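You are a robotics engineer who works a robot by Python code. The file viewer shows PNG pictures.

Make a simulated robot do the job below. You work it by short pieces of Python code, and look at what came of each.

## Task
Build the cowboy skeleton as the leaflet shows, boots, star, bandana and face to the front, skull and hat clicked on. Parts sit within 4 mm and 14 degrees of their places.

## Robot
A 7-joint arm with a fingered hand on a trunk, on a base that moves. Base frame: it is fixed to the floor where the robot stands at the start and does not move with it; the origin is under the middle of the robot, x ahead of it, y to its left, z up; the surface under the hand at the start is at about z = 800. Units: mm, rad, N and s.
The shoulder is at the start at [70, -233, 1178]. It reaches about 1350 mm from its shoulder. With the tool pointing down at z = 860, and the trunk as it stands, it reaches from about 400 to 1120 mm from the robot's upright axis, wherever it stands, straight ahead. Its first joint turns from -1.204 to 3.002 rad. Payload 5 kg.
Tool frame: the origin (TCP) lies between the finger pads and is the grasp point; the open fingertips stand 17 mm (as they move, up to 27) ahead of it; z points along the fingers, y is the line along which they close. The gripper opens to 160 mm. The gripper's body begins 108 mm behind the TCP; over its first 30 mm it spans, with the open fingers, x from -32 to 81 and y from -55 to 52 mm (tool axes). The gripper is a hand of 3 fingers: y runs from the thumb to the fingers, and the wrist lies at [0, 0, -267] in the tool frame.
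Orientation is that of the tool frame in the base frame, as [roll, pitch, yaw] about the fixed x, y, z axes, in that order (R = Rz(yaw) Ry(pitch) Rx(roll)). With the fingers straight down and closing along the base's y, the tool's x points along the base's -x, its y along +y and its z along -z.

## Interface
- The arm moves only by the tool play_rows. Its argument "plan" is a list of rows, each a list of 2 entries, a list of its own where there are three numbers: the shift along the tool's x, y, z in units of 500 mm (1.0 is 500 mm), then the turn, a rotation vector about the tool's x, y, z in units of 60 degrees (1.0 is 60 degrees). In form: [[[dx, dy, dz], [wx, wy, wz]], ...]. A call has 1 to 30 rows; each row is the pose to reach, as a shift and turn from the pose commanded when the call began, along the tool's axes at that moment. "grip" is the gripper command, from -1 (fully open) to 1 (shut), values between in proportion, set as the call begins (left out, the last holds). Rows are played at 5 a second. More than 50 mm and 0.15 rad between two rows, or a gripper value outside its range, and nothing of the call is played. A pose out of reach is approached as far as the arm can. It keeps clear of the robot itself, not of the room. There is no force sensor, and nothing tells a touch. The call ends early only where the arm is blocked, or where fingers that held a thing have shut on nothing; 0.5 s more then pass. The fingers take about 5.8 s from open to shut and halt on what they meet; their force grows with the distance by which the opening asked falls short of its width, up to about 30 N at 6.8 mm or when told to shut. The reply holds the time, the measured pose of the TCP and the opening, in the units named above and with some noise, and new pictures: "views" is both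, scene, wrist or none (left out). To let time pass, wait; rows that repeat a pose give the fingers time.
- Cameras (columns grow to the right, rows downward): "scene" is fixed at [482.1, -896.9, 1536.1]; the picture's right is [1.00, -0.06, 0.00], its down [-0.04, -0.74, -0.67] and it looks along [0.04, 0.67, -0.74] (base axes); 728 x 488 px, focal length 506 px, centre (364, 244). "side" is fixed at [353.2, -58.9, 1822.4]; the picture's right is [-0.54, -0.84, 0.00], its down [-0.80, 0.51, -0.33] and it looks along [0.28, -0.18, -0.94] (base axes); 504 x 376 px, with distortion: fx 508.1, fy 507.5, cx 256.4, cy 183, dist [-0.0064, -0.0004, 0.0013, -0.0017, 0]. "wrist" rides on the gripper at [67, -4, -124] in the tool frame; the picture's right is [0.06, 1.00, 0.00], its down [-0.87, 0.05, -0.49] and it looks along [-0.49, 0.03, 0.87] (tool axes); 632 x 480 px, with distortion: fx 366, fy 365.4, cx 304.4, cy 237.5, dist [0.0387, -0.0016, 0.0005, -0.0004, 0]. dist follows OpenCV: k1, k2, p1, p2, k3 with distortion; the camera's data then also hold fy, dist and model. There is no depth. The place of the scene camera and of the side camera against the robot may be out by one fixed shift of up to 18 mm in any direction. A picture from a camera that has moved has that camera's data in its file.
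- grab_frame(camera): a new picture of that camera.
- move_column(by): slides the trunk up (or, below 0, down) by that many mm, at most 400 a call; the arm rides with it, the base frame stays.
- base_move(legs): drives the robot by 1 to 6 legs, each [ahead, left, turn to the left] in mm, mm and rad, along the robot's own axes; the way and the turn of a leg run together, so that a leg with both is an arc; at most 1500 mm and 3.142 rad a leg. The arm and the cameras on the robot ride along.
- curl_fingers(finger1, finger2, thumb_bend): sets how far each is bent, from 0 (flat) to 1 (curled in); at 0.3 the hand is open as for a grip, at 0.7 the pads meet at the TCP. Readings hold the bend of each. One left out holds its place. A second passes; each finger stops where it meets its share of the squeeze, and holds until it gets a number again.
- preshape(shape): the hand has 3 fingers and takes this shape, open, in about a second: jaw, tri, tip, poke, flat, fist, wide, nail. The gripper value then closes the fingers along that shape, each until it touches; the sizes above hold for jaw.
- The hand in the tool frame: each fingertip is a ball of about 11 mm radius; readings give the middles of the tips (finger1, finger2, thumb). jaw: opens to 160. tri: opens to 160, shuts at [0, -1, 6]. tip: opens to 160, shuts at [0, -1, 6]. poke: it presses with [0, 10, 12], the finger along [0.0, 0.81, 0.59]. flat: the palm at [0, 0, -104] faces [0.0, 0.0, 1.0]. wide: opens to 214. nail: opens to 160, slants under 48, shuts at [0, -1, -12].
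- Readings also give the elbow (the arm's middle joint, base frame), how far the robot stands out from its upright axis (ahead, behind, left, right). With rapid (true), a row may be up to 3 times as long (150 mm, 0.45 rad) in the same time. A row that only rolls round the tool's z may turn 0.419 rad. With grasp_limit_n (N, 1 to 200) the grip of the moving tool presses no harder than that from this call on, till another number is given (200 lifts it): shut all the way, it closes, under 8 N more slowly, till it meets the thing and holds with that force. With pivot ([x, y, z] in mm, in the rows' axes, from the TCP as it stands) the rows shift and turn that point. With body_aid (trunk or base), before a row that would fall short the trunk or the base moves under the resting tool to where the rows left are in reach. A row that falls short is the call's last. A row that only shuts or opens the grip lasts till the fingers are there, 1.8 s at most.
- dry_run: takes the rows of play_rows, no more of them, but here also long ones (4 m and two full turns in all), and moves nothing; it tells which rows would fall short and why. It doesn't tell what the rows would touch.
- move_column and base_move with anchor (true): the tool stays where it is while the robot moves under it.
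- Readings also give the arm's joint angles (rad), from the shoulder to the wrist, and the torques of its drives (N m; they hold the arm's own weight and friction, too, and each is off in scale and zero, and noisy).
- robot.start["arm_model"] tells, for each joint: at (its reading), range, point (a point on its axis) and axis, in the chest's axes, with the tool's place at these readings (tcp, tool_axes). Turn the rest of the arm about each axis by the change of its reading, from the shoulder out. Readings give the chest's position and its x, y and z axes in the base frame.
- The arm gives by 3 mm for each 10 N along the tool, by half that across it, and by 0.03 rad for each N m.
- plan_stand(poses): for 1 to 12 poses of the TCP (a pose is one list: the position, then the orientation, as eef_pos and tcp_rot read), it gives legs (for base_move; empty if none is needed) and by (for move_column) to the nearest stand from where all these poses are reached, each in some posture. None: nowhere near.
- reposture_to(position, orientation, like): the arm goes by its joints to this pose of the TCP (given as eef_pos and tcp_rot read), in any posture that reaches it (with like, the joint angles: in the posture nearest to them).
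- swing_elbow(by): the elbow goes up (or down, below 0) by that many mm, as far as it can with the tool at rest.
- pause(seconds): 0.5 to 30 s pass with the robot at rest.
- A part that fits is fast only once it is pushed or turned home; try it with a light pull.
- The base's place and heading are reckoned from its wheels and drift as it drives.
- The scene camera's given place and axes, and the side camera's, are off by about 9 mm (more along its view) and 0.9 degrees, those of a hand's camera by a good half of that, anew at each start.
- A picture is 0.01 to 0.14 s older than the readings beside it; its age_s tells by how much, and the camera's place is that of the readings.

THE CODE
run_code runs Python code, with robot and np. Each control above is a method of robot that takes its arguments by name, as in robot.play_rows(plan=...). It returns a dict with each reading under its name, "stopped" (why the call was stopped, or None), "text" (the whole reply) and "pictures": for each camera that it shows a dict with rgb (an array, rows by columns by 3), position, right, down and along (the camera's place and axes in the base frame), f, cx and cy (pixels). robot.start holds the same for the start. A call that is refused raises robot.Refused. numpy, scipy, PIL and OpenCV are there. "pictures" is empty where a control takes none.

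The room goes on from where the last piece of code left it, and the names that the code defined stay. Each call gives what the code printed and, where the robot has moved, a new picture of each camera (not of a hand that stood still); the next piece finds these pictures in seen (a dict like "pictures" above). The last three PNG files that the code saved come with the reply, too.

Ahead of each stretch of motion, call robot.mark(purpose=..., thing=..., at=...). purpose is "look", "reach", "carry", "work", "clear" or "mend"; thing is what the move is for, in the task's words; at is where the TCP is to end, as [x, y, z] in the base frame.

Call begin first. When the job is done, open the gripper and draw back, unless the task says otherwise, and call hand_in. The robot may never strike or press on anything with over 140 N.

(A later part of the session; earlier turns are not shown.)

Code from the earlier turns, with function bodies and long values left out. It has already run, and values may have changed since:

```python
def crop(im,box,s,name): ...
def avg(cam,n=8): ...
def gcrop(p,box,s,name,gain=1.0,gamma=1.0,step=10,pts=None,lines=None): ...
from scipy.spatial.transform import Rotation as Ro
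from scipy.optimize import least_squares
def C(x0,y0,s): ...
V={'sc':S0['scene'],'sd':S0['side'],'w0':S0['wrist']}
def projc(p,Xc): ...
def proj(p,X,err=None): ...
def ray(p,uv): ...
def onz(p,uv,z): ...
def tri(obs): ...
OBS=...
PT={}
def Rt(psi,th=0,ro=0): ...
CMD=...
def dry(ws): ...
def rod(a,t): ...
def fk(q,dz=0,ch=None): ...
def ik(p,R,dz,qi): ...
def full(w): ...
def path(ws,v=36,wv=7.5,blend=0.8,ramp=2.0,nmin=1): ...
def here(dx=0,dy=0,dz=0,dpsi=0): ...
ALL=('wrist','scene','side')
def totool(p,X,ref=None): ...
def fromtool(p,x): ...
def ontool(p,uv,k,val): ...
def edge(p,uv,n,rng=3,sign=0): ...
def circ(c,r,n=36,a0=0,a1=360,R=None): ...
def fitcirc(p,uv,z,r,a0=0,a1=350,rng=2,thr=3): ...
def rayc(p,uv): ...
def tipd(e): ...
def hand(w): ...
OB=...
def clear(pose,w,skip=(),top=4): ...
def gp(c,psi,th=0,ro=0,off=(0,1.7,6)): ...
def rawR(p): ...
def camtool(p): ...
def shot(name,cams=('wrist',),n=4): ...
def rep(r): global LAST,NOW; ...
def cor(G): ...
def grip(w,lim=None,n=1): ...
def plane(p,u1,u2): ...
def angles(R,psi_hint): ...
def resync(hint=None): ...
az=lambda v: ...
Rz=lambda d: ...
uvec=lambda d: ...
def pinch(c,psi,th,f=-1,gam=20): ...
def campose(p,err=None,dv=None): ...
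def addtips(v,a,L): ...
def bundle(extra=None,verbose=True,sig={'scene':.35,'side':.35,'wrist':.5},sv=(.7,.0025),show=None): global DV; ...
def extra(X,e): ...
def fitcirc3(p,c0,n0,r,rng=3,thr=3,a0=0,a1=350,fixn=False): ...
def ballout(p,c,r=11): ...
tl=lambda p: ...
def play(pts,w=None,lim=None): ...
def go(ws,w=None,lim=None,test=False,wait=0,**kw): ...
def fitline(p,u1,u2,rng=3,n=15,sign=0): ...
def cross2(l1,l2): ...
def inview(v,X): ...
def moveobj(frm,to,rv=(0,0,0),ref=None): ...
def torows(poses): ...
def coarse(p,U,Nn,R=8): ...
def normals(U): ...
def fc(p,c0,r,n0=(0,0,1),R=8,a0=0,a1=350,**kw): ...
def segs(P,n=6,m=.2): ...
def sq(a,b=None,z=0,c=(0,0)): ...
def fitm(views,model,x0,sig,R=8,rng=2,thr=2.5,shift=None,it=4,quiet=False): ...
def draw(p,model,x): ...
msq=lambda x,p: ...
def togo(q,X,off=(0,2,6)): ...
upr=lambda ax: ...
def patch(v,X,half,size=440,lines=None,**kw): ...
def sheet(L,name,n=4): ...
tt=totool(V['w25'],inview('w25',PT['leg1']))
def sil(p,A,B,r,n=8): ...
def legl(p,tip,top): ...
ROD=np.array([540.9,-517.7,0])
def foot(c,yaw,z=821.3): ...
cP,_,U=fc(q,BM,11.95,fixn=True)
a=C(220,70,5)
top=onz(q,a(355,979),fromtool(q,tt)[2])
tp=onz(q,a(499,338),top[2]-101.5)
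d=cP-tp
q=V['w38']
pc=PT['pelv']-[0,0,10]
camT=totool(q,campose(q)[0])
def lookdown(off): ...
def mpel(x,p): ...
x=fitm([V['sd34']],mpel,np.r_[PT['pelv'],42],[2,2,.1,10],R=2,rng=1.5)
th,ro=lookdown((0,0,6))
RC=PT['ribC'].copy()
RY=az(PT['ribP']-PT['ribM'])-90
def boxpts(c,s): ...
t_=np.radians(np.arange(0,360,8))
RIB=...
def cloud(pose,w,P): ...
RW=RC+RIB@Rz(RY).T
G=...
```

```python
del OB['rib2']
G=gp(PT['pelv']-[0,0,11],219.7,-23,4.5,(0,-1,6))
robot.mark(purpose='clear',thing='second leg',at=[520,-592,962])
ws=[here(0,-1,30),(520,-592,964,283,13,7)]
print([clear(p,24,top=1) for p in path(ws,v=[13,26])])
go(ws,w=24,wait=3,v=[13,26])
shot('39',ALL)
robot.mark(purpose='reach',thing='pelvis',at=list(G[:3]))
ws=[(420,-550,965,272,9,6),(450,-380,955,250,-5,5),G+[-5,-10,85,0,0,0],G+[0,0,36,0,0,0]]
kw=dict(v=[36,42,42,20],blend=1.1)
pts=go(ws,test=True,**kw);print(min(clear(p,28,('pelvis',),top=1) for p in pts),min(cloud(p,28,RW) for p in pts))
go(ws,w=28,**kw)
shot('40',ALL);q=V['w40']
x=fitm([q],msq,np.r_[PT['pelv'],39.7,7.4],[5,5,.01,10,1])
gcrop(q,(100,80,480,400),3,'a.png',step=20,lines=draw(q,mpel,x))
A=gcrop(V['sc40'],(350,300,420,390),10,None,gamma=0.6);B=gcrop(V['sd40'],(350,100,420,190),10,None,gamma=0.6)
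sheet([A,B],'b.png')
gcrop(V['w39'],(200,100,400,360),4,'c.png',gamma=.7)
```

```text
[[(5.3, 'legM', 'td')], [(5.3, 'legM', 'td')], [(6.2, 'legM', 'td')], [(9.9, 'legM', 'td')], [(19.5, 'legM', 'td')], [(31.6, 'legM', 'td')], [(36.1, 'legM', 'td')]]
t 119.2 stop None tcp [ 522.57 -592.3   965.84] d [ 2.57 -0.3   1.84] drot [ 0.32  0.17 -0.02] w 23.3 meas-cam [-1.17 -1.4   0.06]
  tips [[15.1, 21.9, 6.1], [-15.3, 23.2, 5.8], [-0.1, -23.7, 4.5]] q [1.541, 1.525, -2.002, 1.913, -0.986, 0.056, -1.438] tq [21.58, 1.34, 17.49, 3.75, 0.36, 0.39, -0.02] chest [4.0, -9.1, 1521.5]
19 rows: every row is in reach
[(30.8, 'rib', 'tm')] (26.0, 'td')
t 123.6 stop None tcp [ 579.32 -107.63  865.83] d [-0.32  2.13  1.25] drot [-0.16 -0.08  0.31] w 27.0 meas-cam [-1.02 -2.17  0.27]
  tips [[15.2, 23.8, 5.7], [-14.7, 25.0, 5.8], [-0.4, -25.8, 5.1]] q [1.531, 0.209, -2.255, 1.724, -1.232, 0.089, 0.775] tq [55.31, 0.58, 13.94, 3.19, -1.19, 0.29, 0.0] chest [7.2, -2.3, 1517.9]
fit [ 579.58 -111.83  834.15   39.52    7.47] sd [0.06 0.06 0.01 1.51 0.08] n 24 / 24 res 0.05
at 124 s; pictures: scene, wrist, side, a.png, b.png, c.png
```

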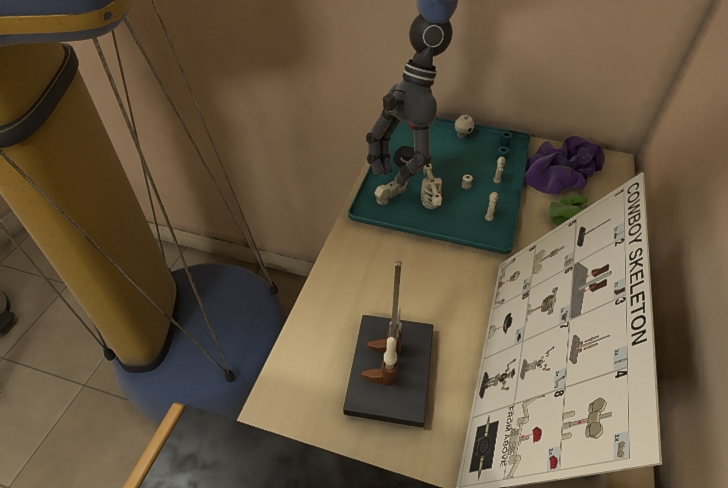

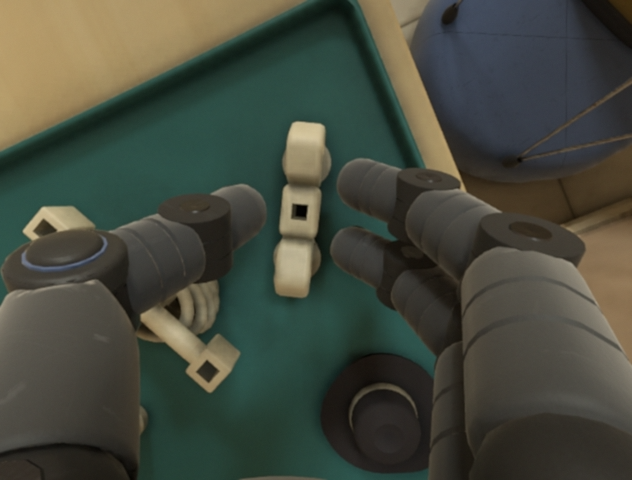

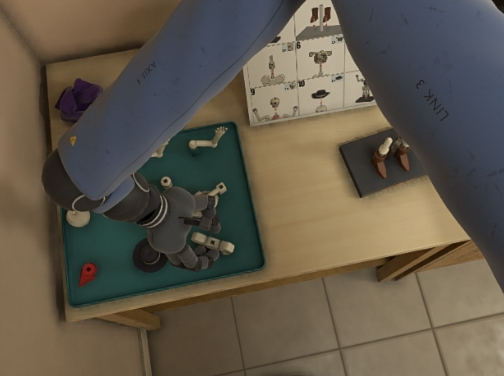

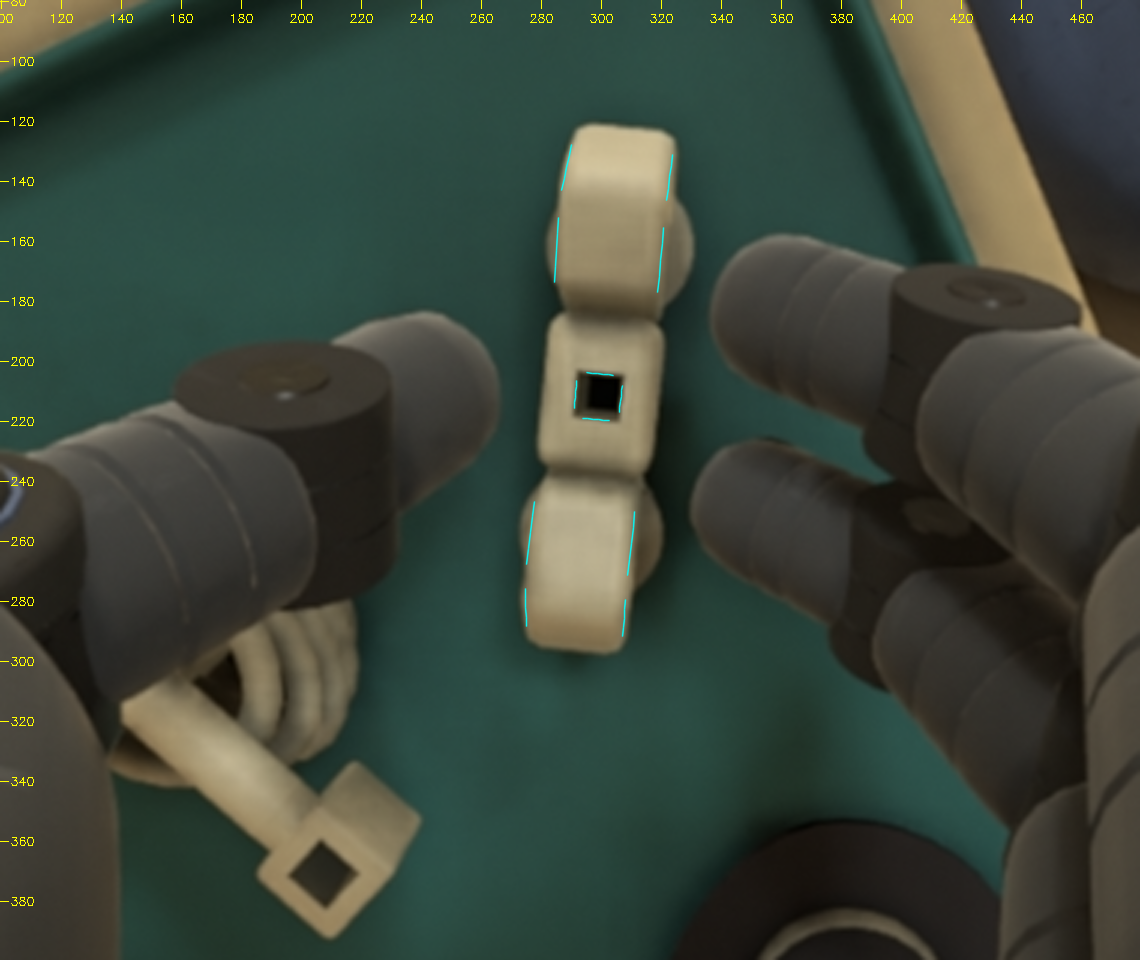

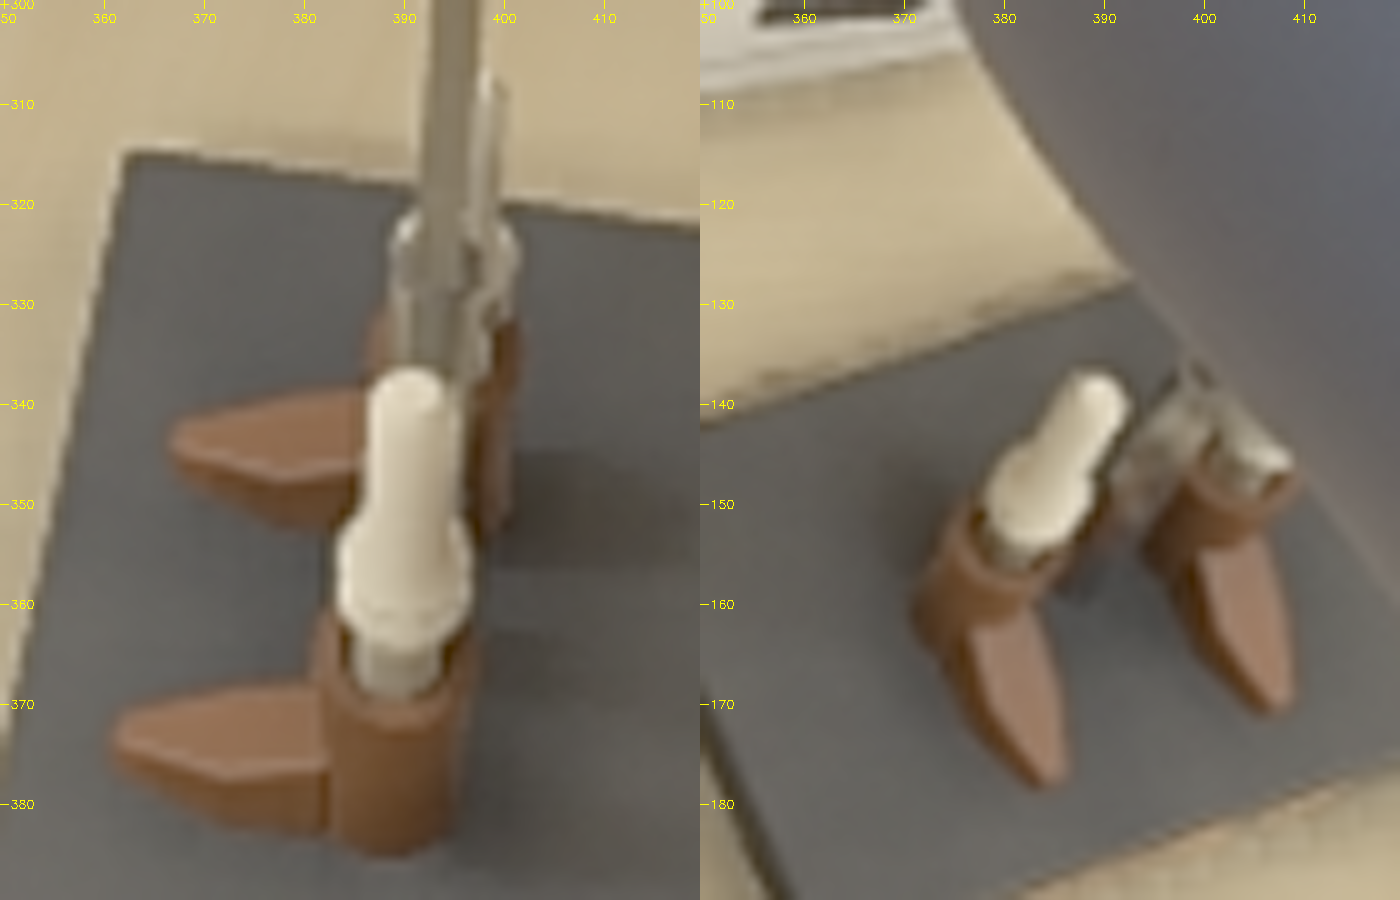

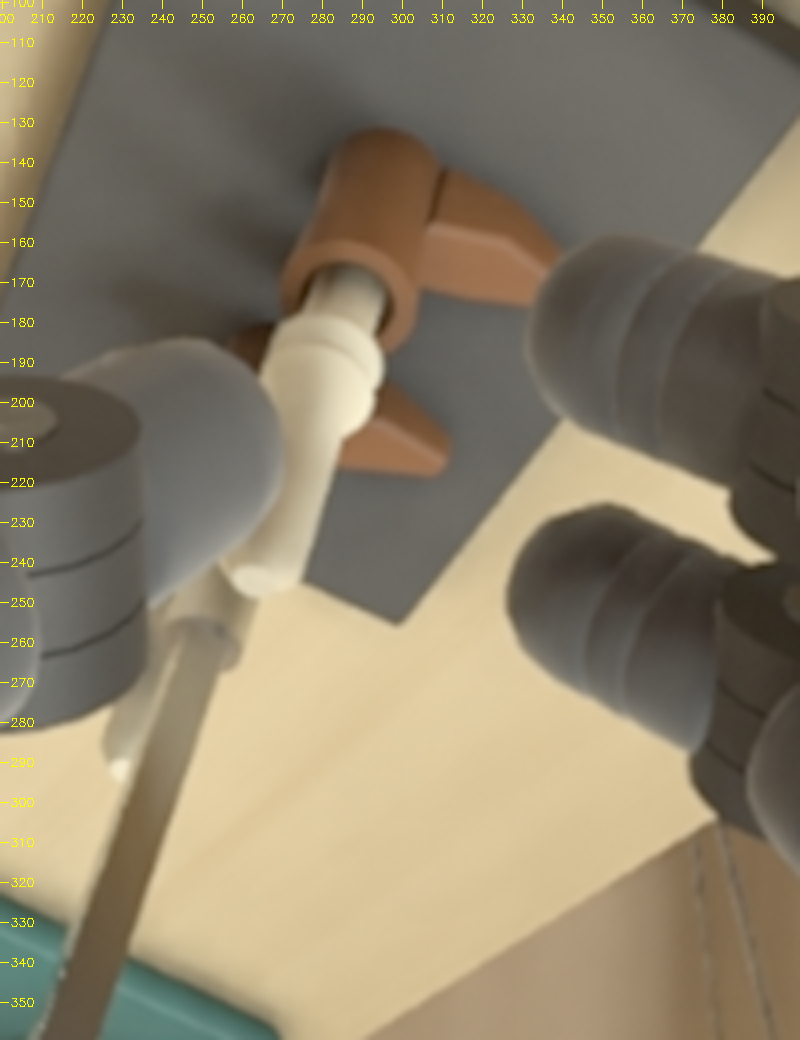

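```python
OBS['pelv']['w40']=tuple(proj(q,x[:3]))
d=togo(q,x[:3]-[0,0,11],(0,-.7,6));print(d)
go([here(d[0],d[1],-6),here(*d)],v=9,blend=.5)
shot('41');q=V['w41'];x41=fitm([q],mpel,x[:4],[5,5,.01,10]);print(totool(q,x41[:3]))
grip(11,4);del OB['pelvis']
robot.mark(purpose='carry',thing='pelvis',at=[541,-515,952])
go([here(dz=22)],v=8)
shot('42',ALL);q=V['w42'];x42=fitm([q],mpel,np.r_[fromtool(q,totool(V['w41'],x41[:3])),x41[3]],[5,5,.01,10]);print(totool(q,x42[:3]))
sheet([gcrop(V[v],(220,90,400,340),4,None,lines=draw(V[v],mpel,xx)) for v,xx in(('w41',x41),('w42',x42))],'a.png')
gcrop(V['sc42'],(355,140,455,220),9,'b.png',gamma=.7,pts=proj(V['sc42'],[PT['ribC'],PT['ribM'],PT['ribP']]))
```

```text
[  1.27  -1.81 -37.23]
t 125.2 stop None tcp [ 581.37 -110.14  831.79] d [0.46 1.42 4.43] drot [0.11 0.18 0.44] w 27.7 meas-cam [ 0.93 -0.86 -0.39]
  tips [[15.2, 23.8, 5.7], [-14.7, 24.0, 4.8], [-0.4, -25.8, 5.1]] q [1.482, 0.199, -2.271, 1.663, -1.21, 0.068, 0.74] tq [52.41, 1.52, 12.09, 1.03, -0.41, -1.07, 0.23] chest [6.1, -2.5, 1517.7]
fit [ 578.9  -112.98  834.16   39.18] sd [0.04 0.04 0.01 0.09] n 64 / 64 res 0.25
[ 4.35 -0.63 -0.67]
t 126.3 stop None tcp [ 582.41 -111.13  830.84] d [1.49 0.43 3.48] drot [0.29 0.05 0.33] w 17.1 meas-cam [-1.41  1.03 -0.44]
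  tips [[14.5, 18.9, 6.4], [-15.0, 18.1, 6.6], [-0.7, -18.9, 4.7]] q [1.484, 0.201, -2.269, 1.665, -1.208, 0.066, 0.738] tq [52.73, 0.74, 10.61, 1.46, -1.21, -0.56, 0.06] chest [6.0, -2.4, 1517.5]
t 128.1 stop None tcp [ 580.2  -111.27  849.21] d [-0.71  0.3  -0.15] drot [0.03 0.09 0.27] w 16.2 meas-cam [ 0.3  -0.73 -0.01]
  tips [[14.5, 18.9, 6.4], [-15.0, 18.1, 6.6], [-0.7, -18.9, 4.7]] q [1.506, 0.208, -2.264, 1.695, -1.222, 0.075, 0.757] tq [54.73, 0.31, 13.54, 2.74, -1.38, 0.39, -0.09] chest [7.5, -3.1, 1519.1]
fit [ 577.23 -114.29  851.57   41.21] sd [0.05 0.04 0.01 0.09] n 64 / 64 res 0.35
[ 4.81 -0.44 -0.49]
at 128 s; pictures: scene, wrist, side, a.png, b.png
```

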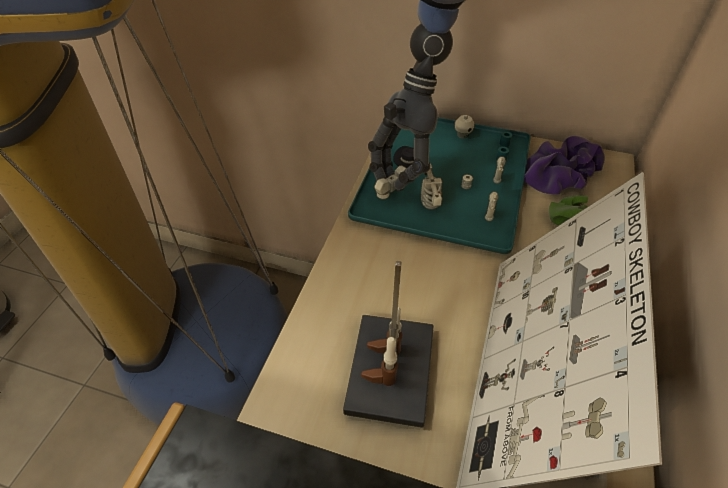

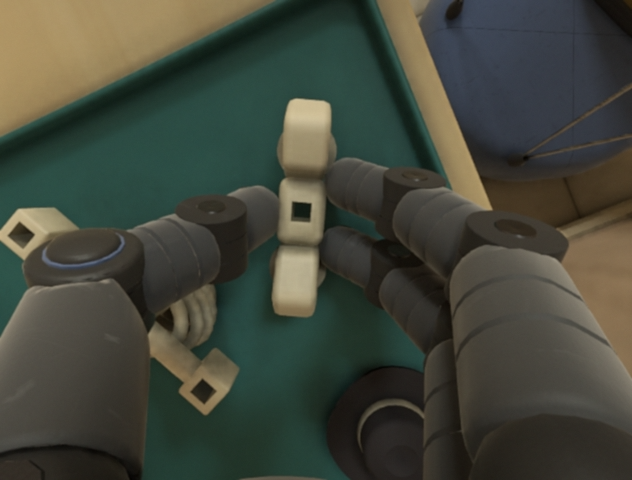

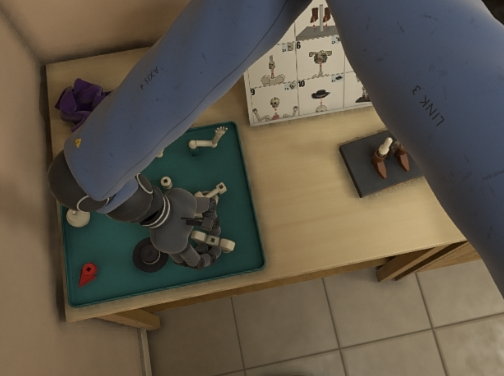

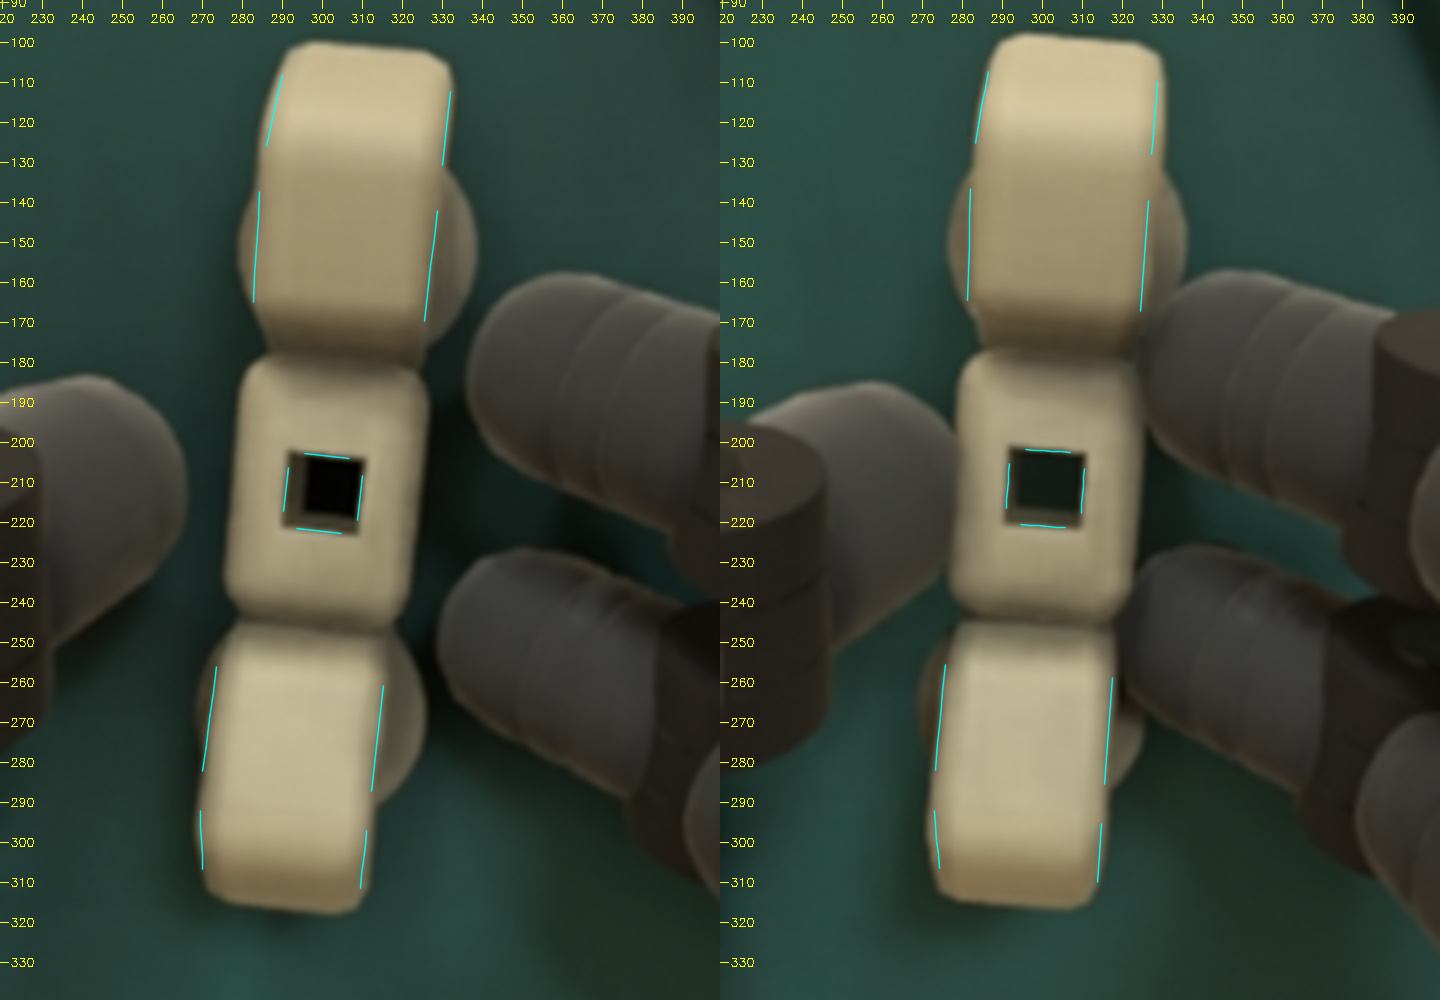

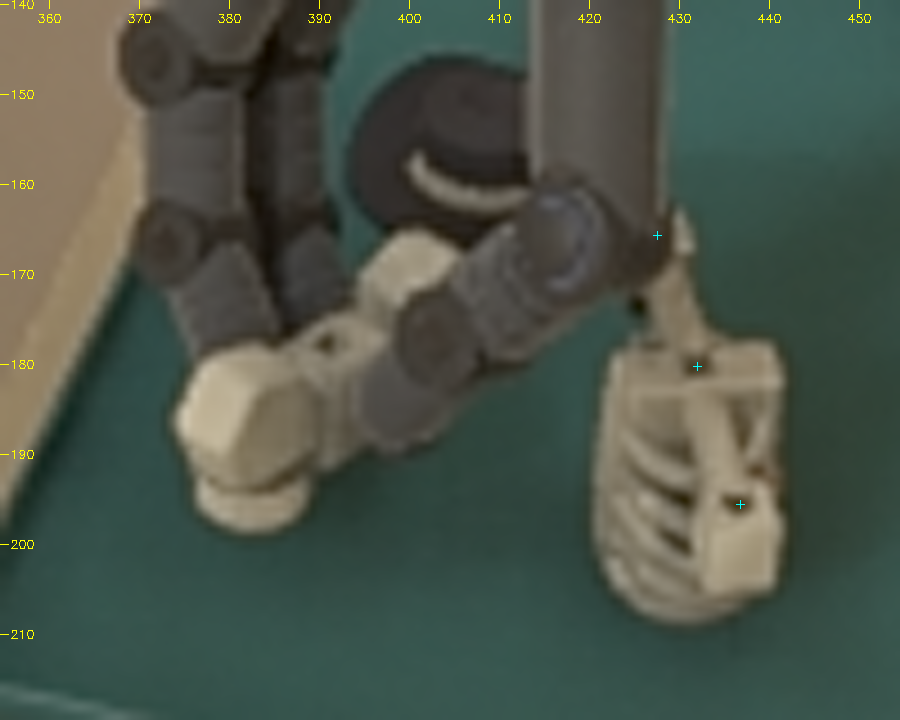

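```python
def RX(x): return Ro.from_rotvec(np.radians([x[4],x[5],0])).as_matrix()@Rz(x[3])
def place(x,L): R=RX(x);return [x[:3]+c@R.T for c in L]
def pelL(g):
    L=sq(7.4)
    for s in(1,-1):
        for t in(1,-1):
            L+=segs([(s*18,t*g[0],5),(s*27,t*g[0],8)],5,.1)
            L.append(circ((s*g[1],0,g[3]),g[2],7,t*90-28,t*90+28)+[0,0,0])
        L+=segs([(s*g[4],-5,-3),(s*g[4],5,-3)],5,0)+segs([(-8,s*g[5],-2),(8,s*g[5],-2)],5,0)
    return L
g0=[8.1,26,13,-21,42,9]
q=V['w41'];xx=fitm([q],lambda x,p:place(x,pelL(x[6:])),np.r_[x41,0,0,g0],[3,3,.01,5,.01,.01,1,2,2,5,2,1],R=0,rng=2.5)
GP=xx[6:];mpel=lambda x,p:place(x,pelL(GP))
def carry(x,v0,v1):
    Q=v1['Rm']@v0['Rm'].T;R=Q@RX(x)
    s=least_squares(lambda a:Ro.from_matrix(RX(np.r_[0,0,0,a]).T@R).as_rotvec(),[az(R[:,0]),0,0])
    return np.r_[fromtool(v1,totool(v0,x[:3])),s.x]
x42=fitm([V['w42']],mpel,carry(xx[:6],q,V['w42'])+[0,0,0,2,0,0],[3,3,.5,5,8,8],R=0,rng=3)
sheet([gcrop(V[v],(220,90,400,340),4,None,gamma=.7,lines=draw(V[v],mpel,x_)+[proj(V[v],c) for c in place(x_,sq(7.4,z=-26))]) for v,x_ in(('w41',xx[:6]),('w42',x42))],'a.png')
```

```text
fit [ 578.94 -112.95  834.16   39.56    0.     -0.      8.19   26.13   13.14  -21.01   43.32    9.35] sd [0.03 0.03 0.01 0.07 0.01 0.01 0.05 0.2  0.08 1.01 0.05 0.08] n 92 / 92 res 0.15
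fit [ 577.23 -114.31  851.92   40.79   -1.5    -1.31] sd [0.04 0.04 0.15 0.07 0.17 0.19] n 92 / 92 res 0.16
at 128 s; pictures: a.png
```

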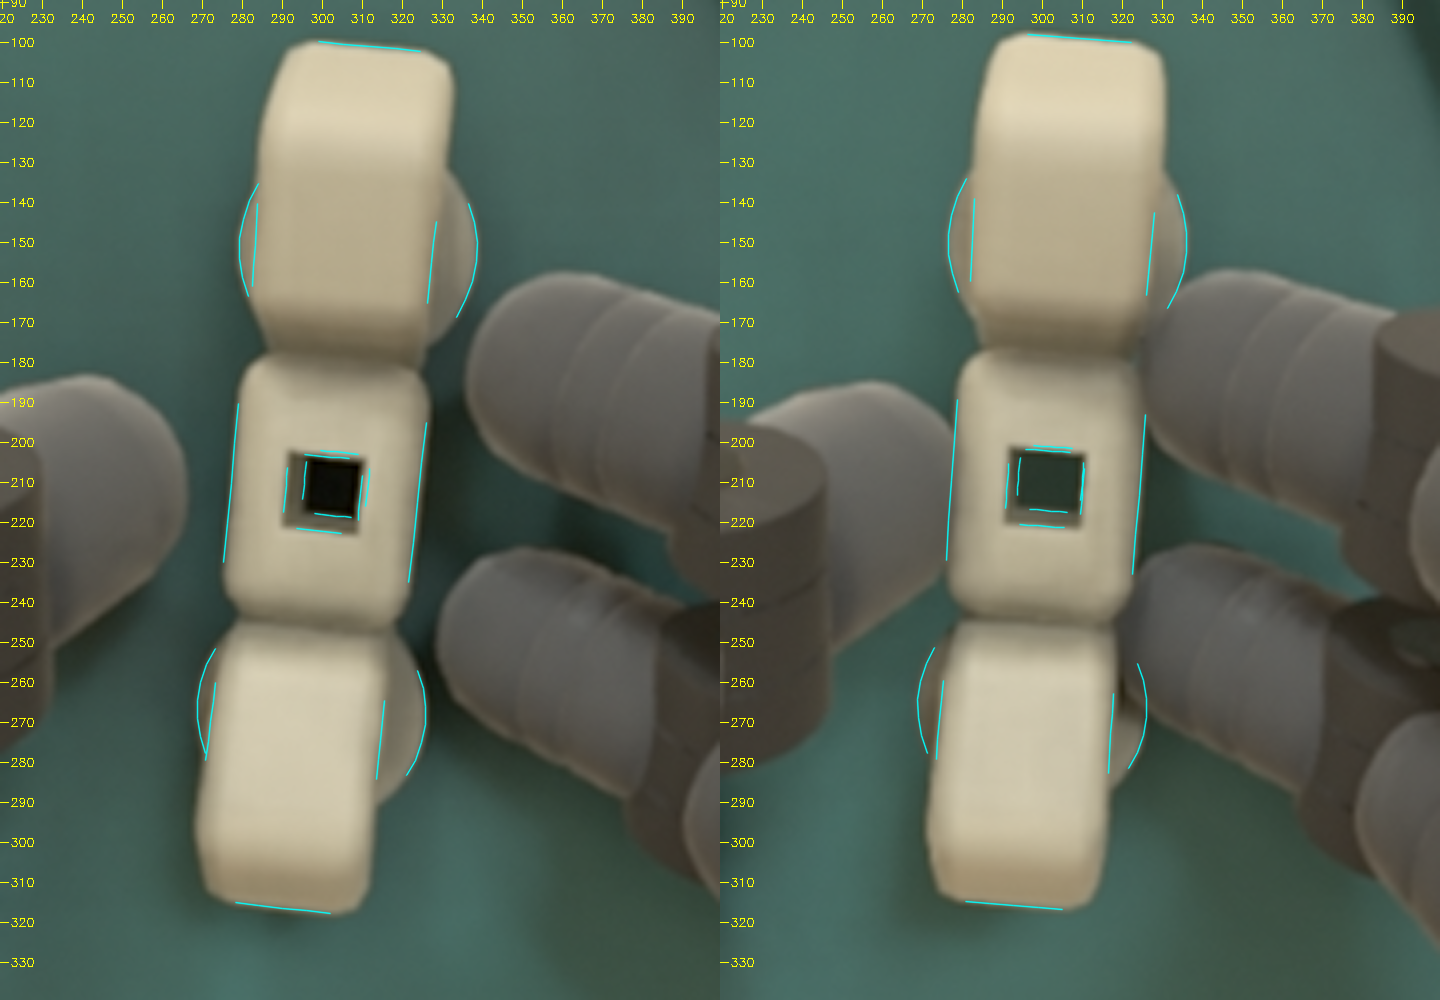

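```python
def objto(x,v,pos,yaw,rel=False,tilt=(0,0)):
    Q=RX(np.r_[0,0,0,yaw,tilt])@RX(x).T
    pn=np.array(pos,float)+Q@(v['tcp']-x[:3]);hint=CMD['a']+[yaw-x[3],0,0]
    if rel:return np.r_[v['cp']+pn-v['tcp'],angles(Q@v['cR'],hint)]
    return np.r_[pn,angles(Q@v['Rm'],hint)]
SY=77.2
H=objto(x42,V['w42'],ROD+[0,0,1106],SY);print(H)
ws=[here(dz=45),H+[15,110,12,-6,0,0],H+[0,0,8,0,0,0],H]
kw=dict(v=[18,34,24,8],blend=1.0)
pts=go(ws,test=True,**kw)
go(ws,**kw)
shot('43',ALL);q=V['w43']
x43=fitm([q],mpel,carry(x42,V['w42'],q),[3,3,.5,5,8,8],R=0,rng=3);print(totool(q,x43[:3]),totool(V['w42'],x42[:3]))
rodl=lambda z,a=6,c=None:[np.r_[(ROD if c is None else c)[:2],z]+np.array([(1,1,0),(-1,1,0),(-1,-1,0),(1,-1,0),(1,1,0)])*a/2@Rz(SY).T]
sheet([gcrop(q,(220,90,400,340),4,None,gamma=.7,lines=draw(q,mpel,x43)),gcrop(q,(280,185,325,235),20,None,gamma=.6,step=5)],'a.png')
sheet([gcrop(V['sc43'],(360,200,440,290),10,None,gamma=0.7),gcrop(V['sd43'],(385,50,465,140),10,None,gamma=0.7)],'b.png')
```

```text
[ 541.4  -513.46 1103.3   257.26  -23.08    2.25]
21 rows: every row is in reach
t 132.8 stop None tcp [ 542.08 -512.79 1102.55] d [ 0.68  0.67 -0.75] drot [ 0.21 -0.12 -0.06] w 16.2 meas-cam [-0.98 -1.51  1.45]
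  tips [[14.5, 18.9, 6.4], [-15.0, 18.1, 6.6], [-0.7, -18.9, 4.7]] q [2.119, 0.948, -2.532, 2.217, -1.375, -0.166, -0.209] tq [38.58, -15.57, 12.84, 1.2, -1.56, -0.42, 0.02] chest [5.4, -8.6, 1519.5]
fit [ 541.47 -517.02 1104.89   77.11    0.08   -0.56] sd [0.04 0.06 0.16 0.08 0.25 0.15] n 91 / 92 res 0.32
[ 4.84 -0.37 -0.49] [ 4.96 -0.48 -0.8 ]
at 133 s; pictures: scene, wrist, side, a.png, b.png
```

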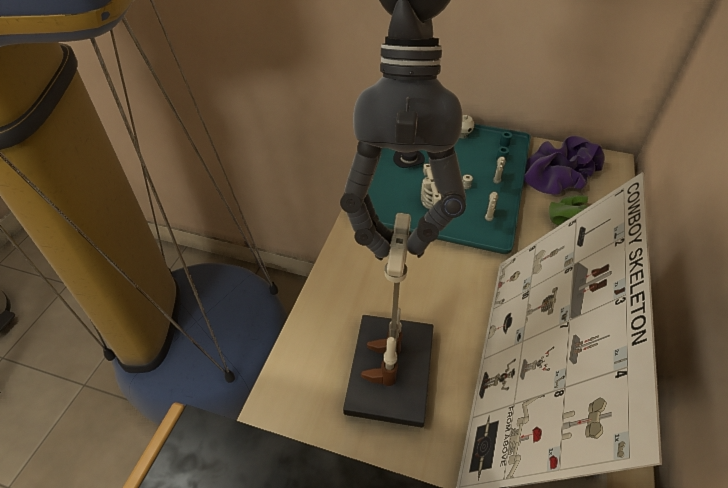

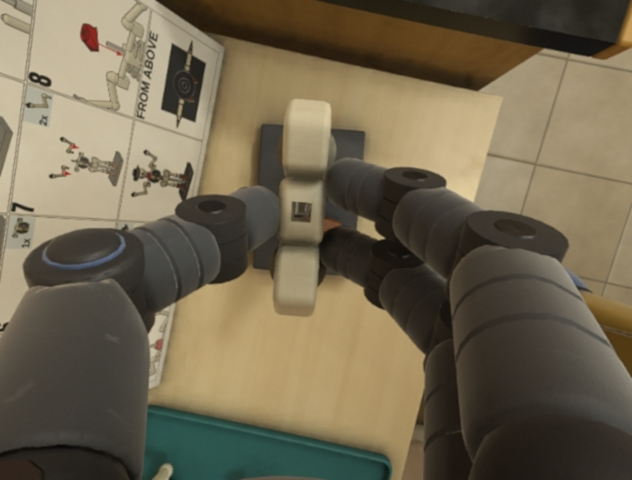

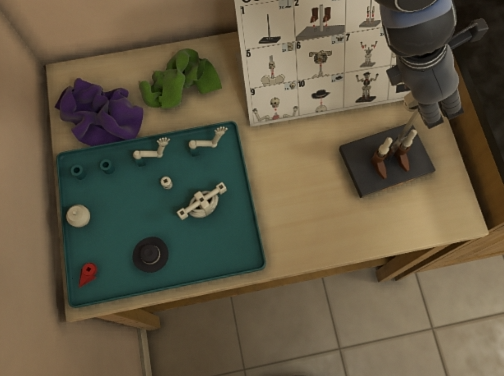

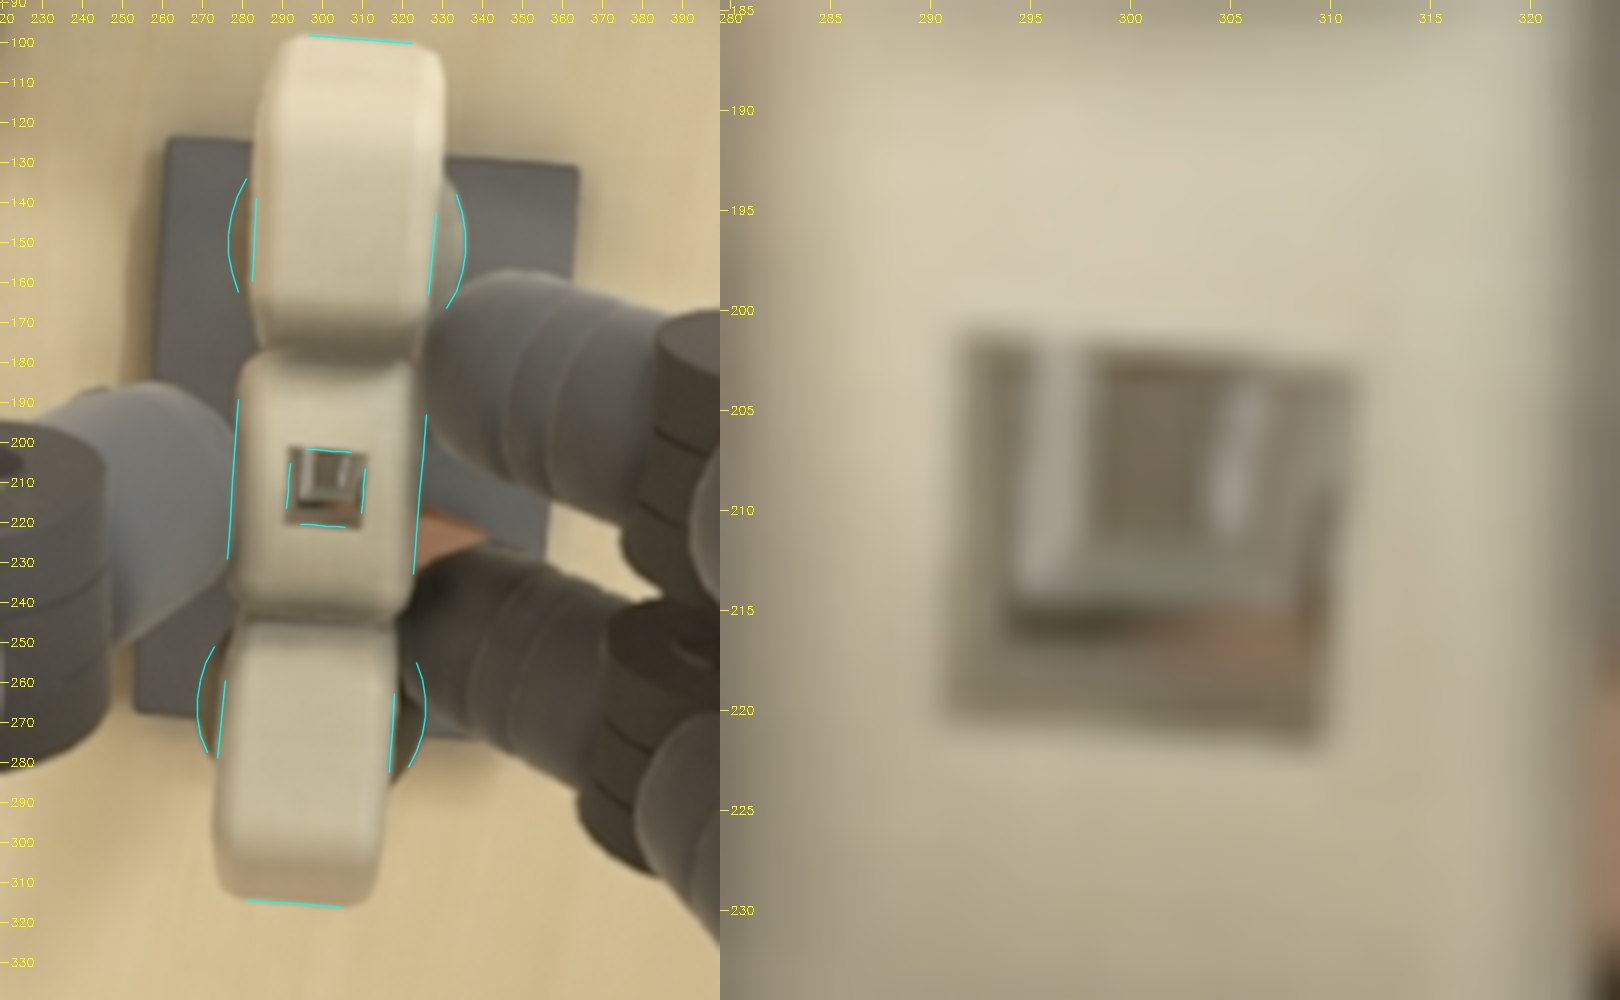

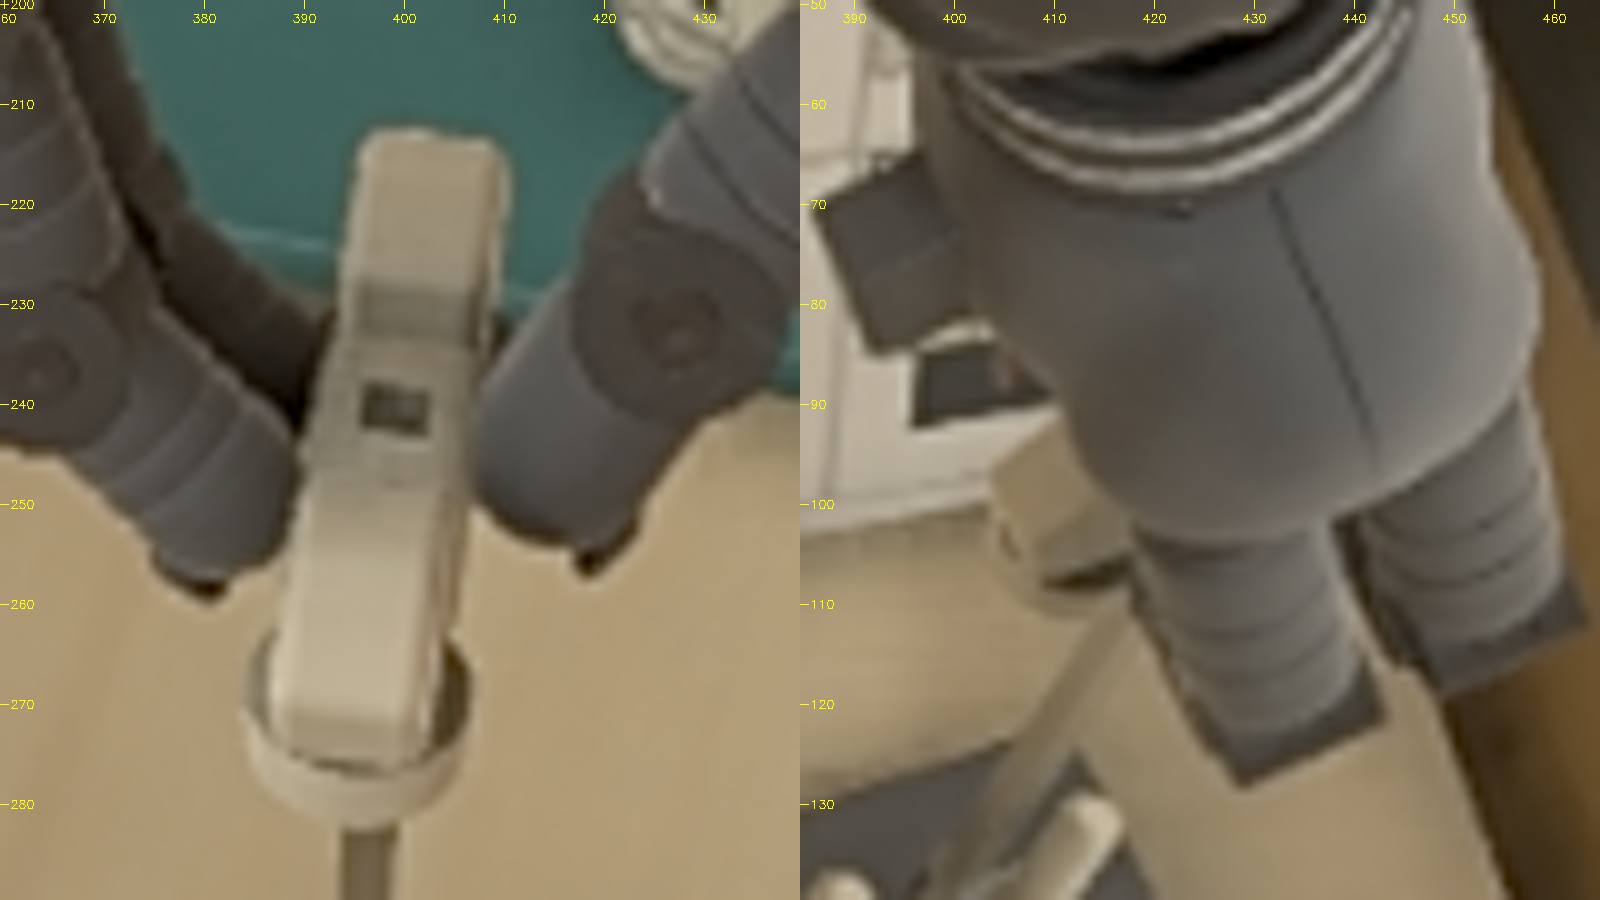

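```python
rt=onz(q,(301.3,207.9),1066);print(rt)
OBS['rodtop']['w43']=(301.3,207.9)
OBS['p43']={'w43':tuple(proj(q,x43[:3])),'sc43':C(360,200,10)(395,408)}
for n,l1,l2 in(('pl_mm',((334,128.5),(361,130.5)),((364.3,135),(362.5,160))),('pl_pm',((264,123.4),(281,124.7)),((260.8,127),(257.8,180))),('pl_pp',((253.8,250),(253,265)),((256,268),(268,269)))):
    OBS[n]['w43']=cross2(fitline(q,*l1,2),fitline(q,*l2,2))
print(az(onz(q,OBS['pl_pp']['w43'],821)-onz(q,OBS['pl_pm']['w43'],821)),az(onz(q,OBS['pl_mm']['w43'],821)-onz(q,OBS['pl_pm']['w43'],821))-90,(onz(q,OBS['pl_pp']['w43'],821)+onz(q,OBS['pl_mm']['w43'],821))/2)
bundle(extra,False,show=['rodtop','collar','p43']);print(DV['w43'])
x43=fitm([q],mpel,x43,[3,3,.5,5,8,8],R=0);rt=onz(q,(301.3,207.9),1066);print(rt)
T=objto(x43,q,rt+[0,0,31],SY,True);print(T-here())
go([T,T-[0,0,13,0,0,0]],v=[4,3],ramp=1,blend=.4)
shot('44',ALL);q=V['w44']
x44=fitm([q],mpel,carry(x43,V['w43'],q),[3,3,1,5,8,8],R=0,rng=3);print(totool(q,x44[:3]),totool(V['w43'],x43[:3]))
sheet([gcrop(q,(220,90,400,340),4,None,gamma=.7,lines=draw(q,mpel,x44)),gcrop(q,(280,185,325,235),20,None,gamma=.6,step=5)],'a.png')
```

```text
[ 542.31 -517.17 1066.  ]
77.34512698848468 77.20300916105856 [ 541.7  -515.81  821.  ]
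cost 60.2
scene [ 0.29 12.14  2.62] [ 0.02 -0.3   0.21] sd [1.45 2.17 1.87] [0.13 0.09 0.1 ]
side [7.06 1.51 8.16] [-0.15  0.1  -0.17] sd [3.5  3.91 1.18] [0.22 0.19 0.06]
wrist [ 1.6   3.15 -6.23] [-0.16 -0.36 -0.16] sd [0.34 0.4  0.6 ] [0.11 0.1  0.09]
w6 [-0.72  0.25 -0.16] [ 0.01 -0.   -0.02] meas-cam [-1.08 -1.09  0.11] cmd-cam [-1.34 -0.93  1.36]
w23 [ 0.09 -0.41  0.07] [-0.02 -0.    0.01] meas-cam [-0.98 -1.09 -0.94] cmd-cam [-0.83 -1.21 -0.42]
rodtop [ 541.53 -517.58 1064.06] sd [0.52 0.53 1.23] {'sd': 0.1, 'sc': 0.2, 'w43': 0.2}
collar [ 541.07 -517.85  927.91] sd [0.41 0.52 0.69] {'w13': 0.1, 'sc': 0.3, 'w20': 0.1}
p43 [ 540.83 -517.36 1103.62] sd [0.56 0.6  1.48] {'w43': 0.0, 'sc43': 0.1}
[-0.66 -0.38 -0.46 -0.    0.   -0.  ]
fit [ 541.46 -517.02 1104.73   77.09    0.03   -0.54] sd [0.04 0.06 0.16 0.08 0.25 0.15] n 91 / 92 res 0.32
[ 542.28 -517.21 1066.  ]
[ 0.79 -0.19 -7.74  0.34 -0.15 -0.57]
t 135.2 stop None tcp [ 541.88 -512.67 1081.72] d [-0.31  0.98 -0.84] drot [-0.19 -0.08 -0.29] w 16.1 meas-cam [-0.38 -1.03 -0.12]
  tips [[14.5, 18.9, 6.4], [-15.0, 18.1, 6.6], [-0.7, -18.9, 4.7]] q [2.08, 0.923, -2.543, 2.192, -1.349, -0.182, -0.206] tq [39.26, -14.92, 13.47, 1.2, -1.08, -0.47, 0.01] chest [5.0, -7.4, 1517.3]
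fit [ 541.21 -516.87 1083.99   76.96   -0.99    0.5 ] sd [0.04 0.06 0.17 0.09 0.25 0.15] n 91 / 92 res 0.32
[ 4.79 -0.28 -0.39] [ 4.77 -0.35 -0.35]
at 135 s; pictures: scene, wrist, side, a.png
```

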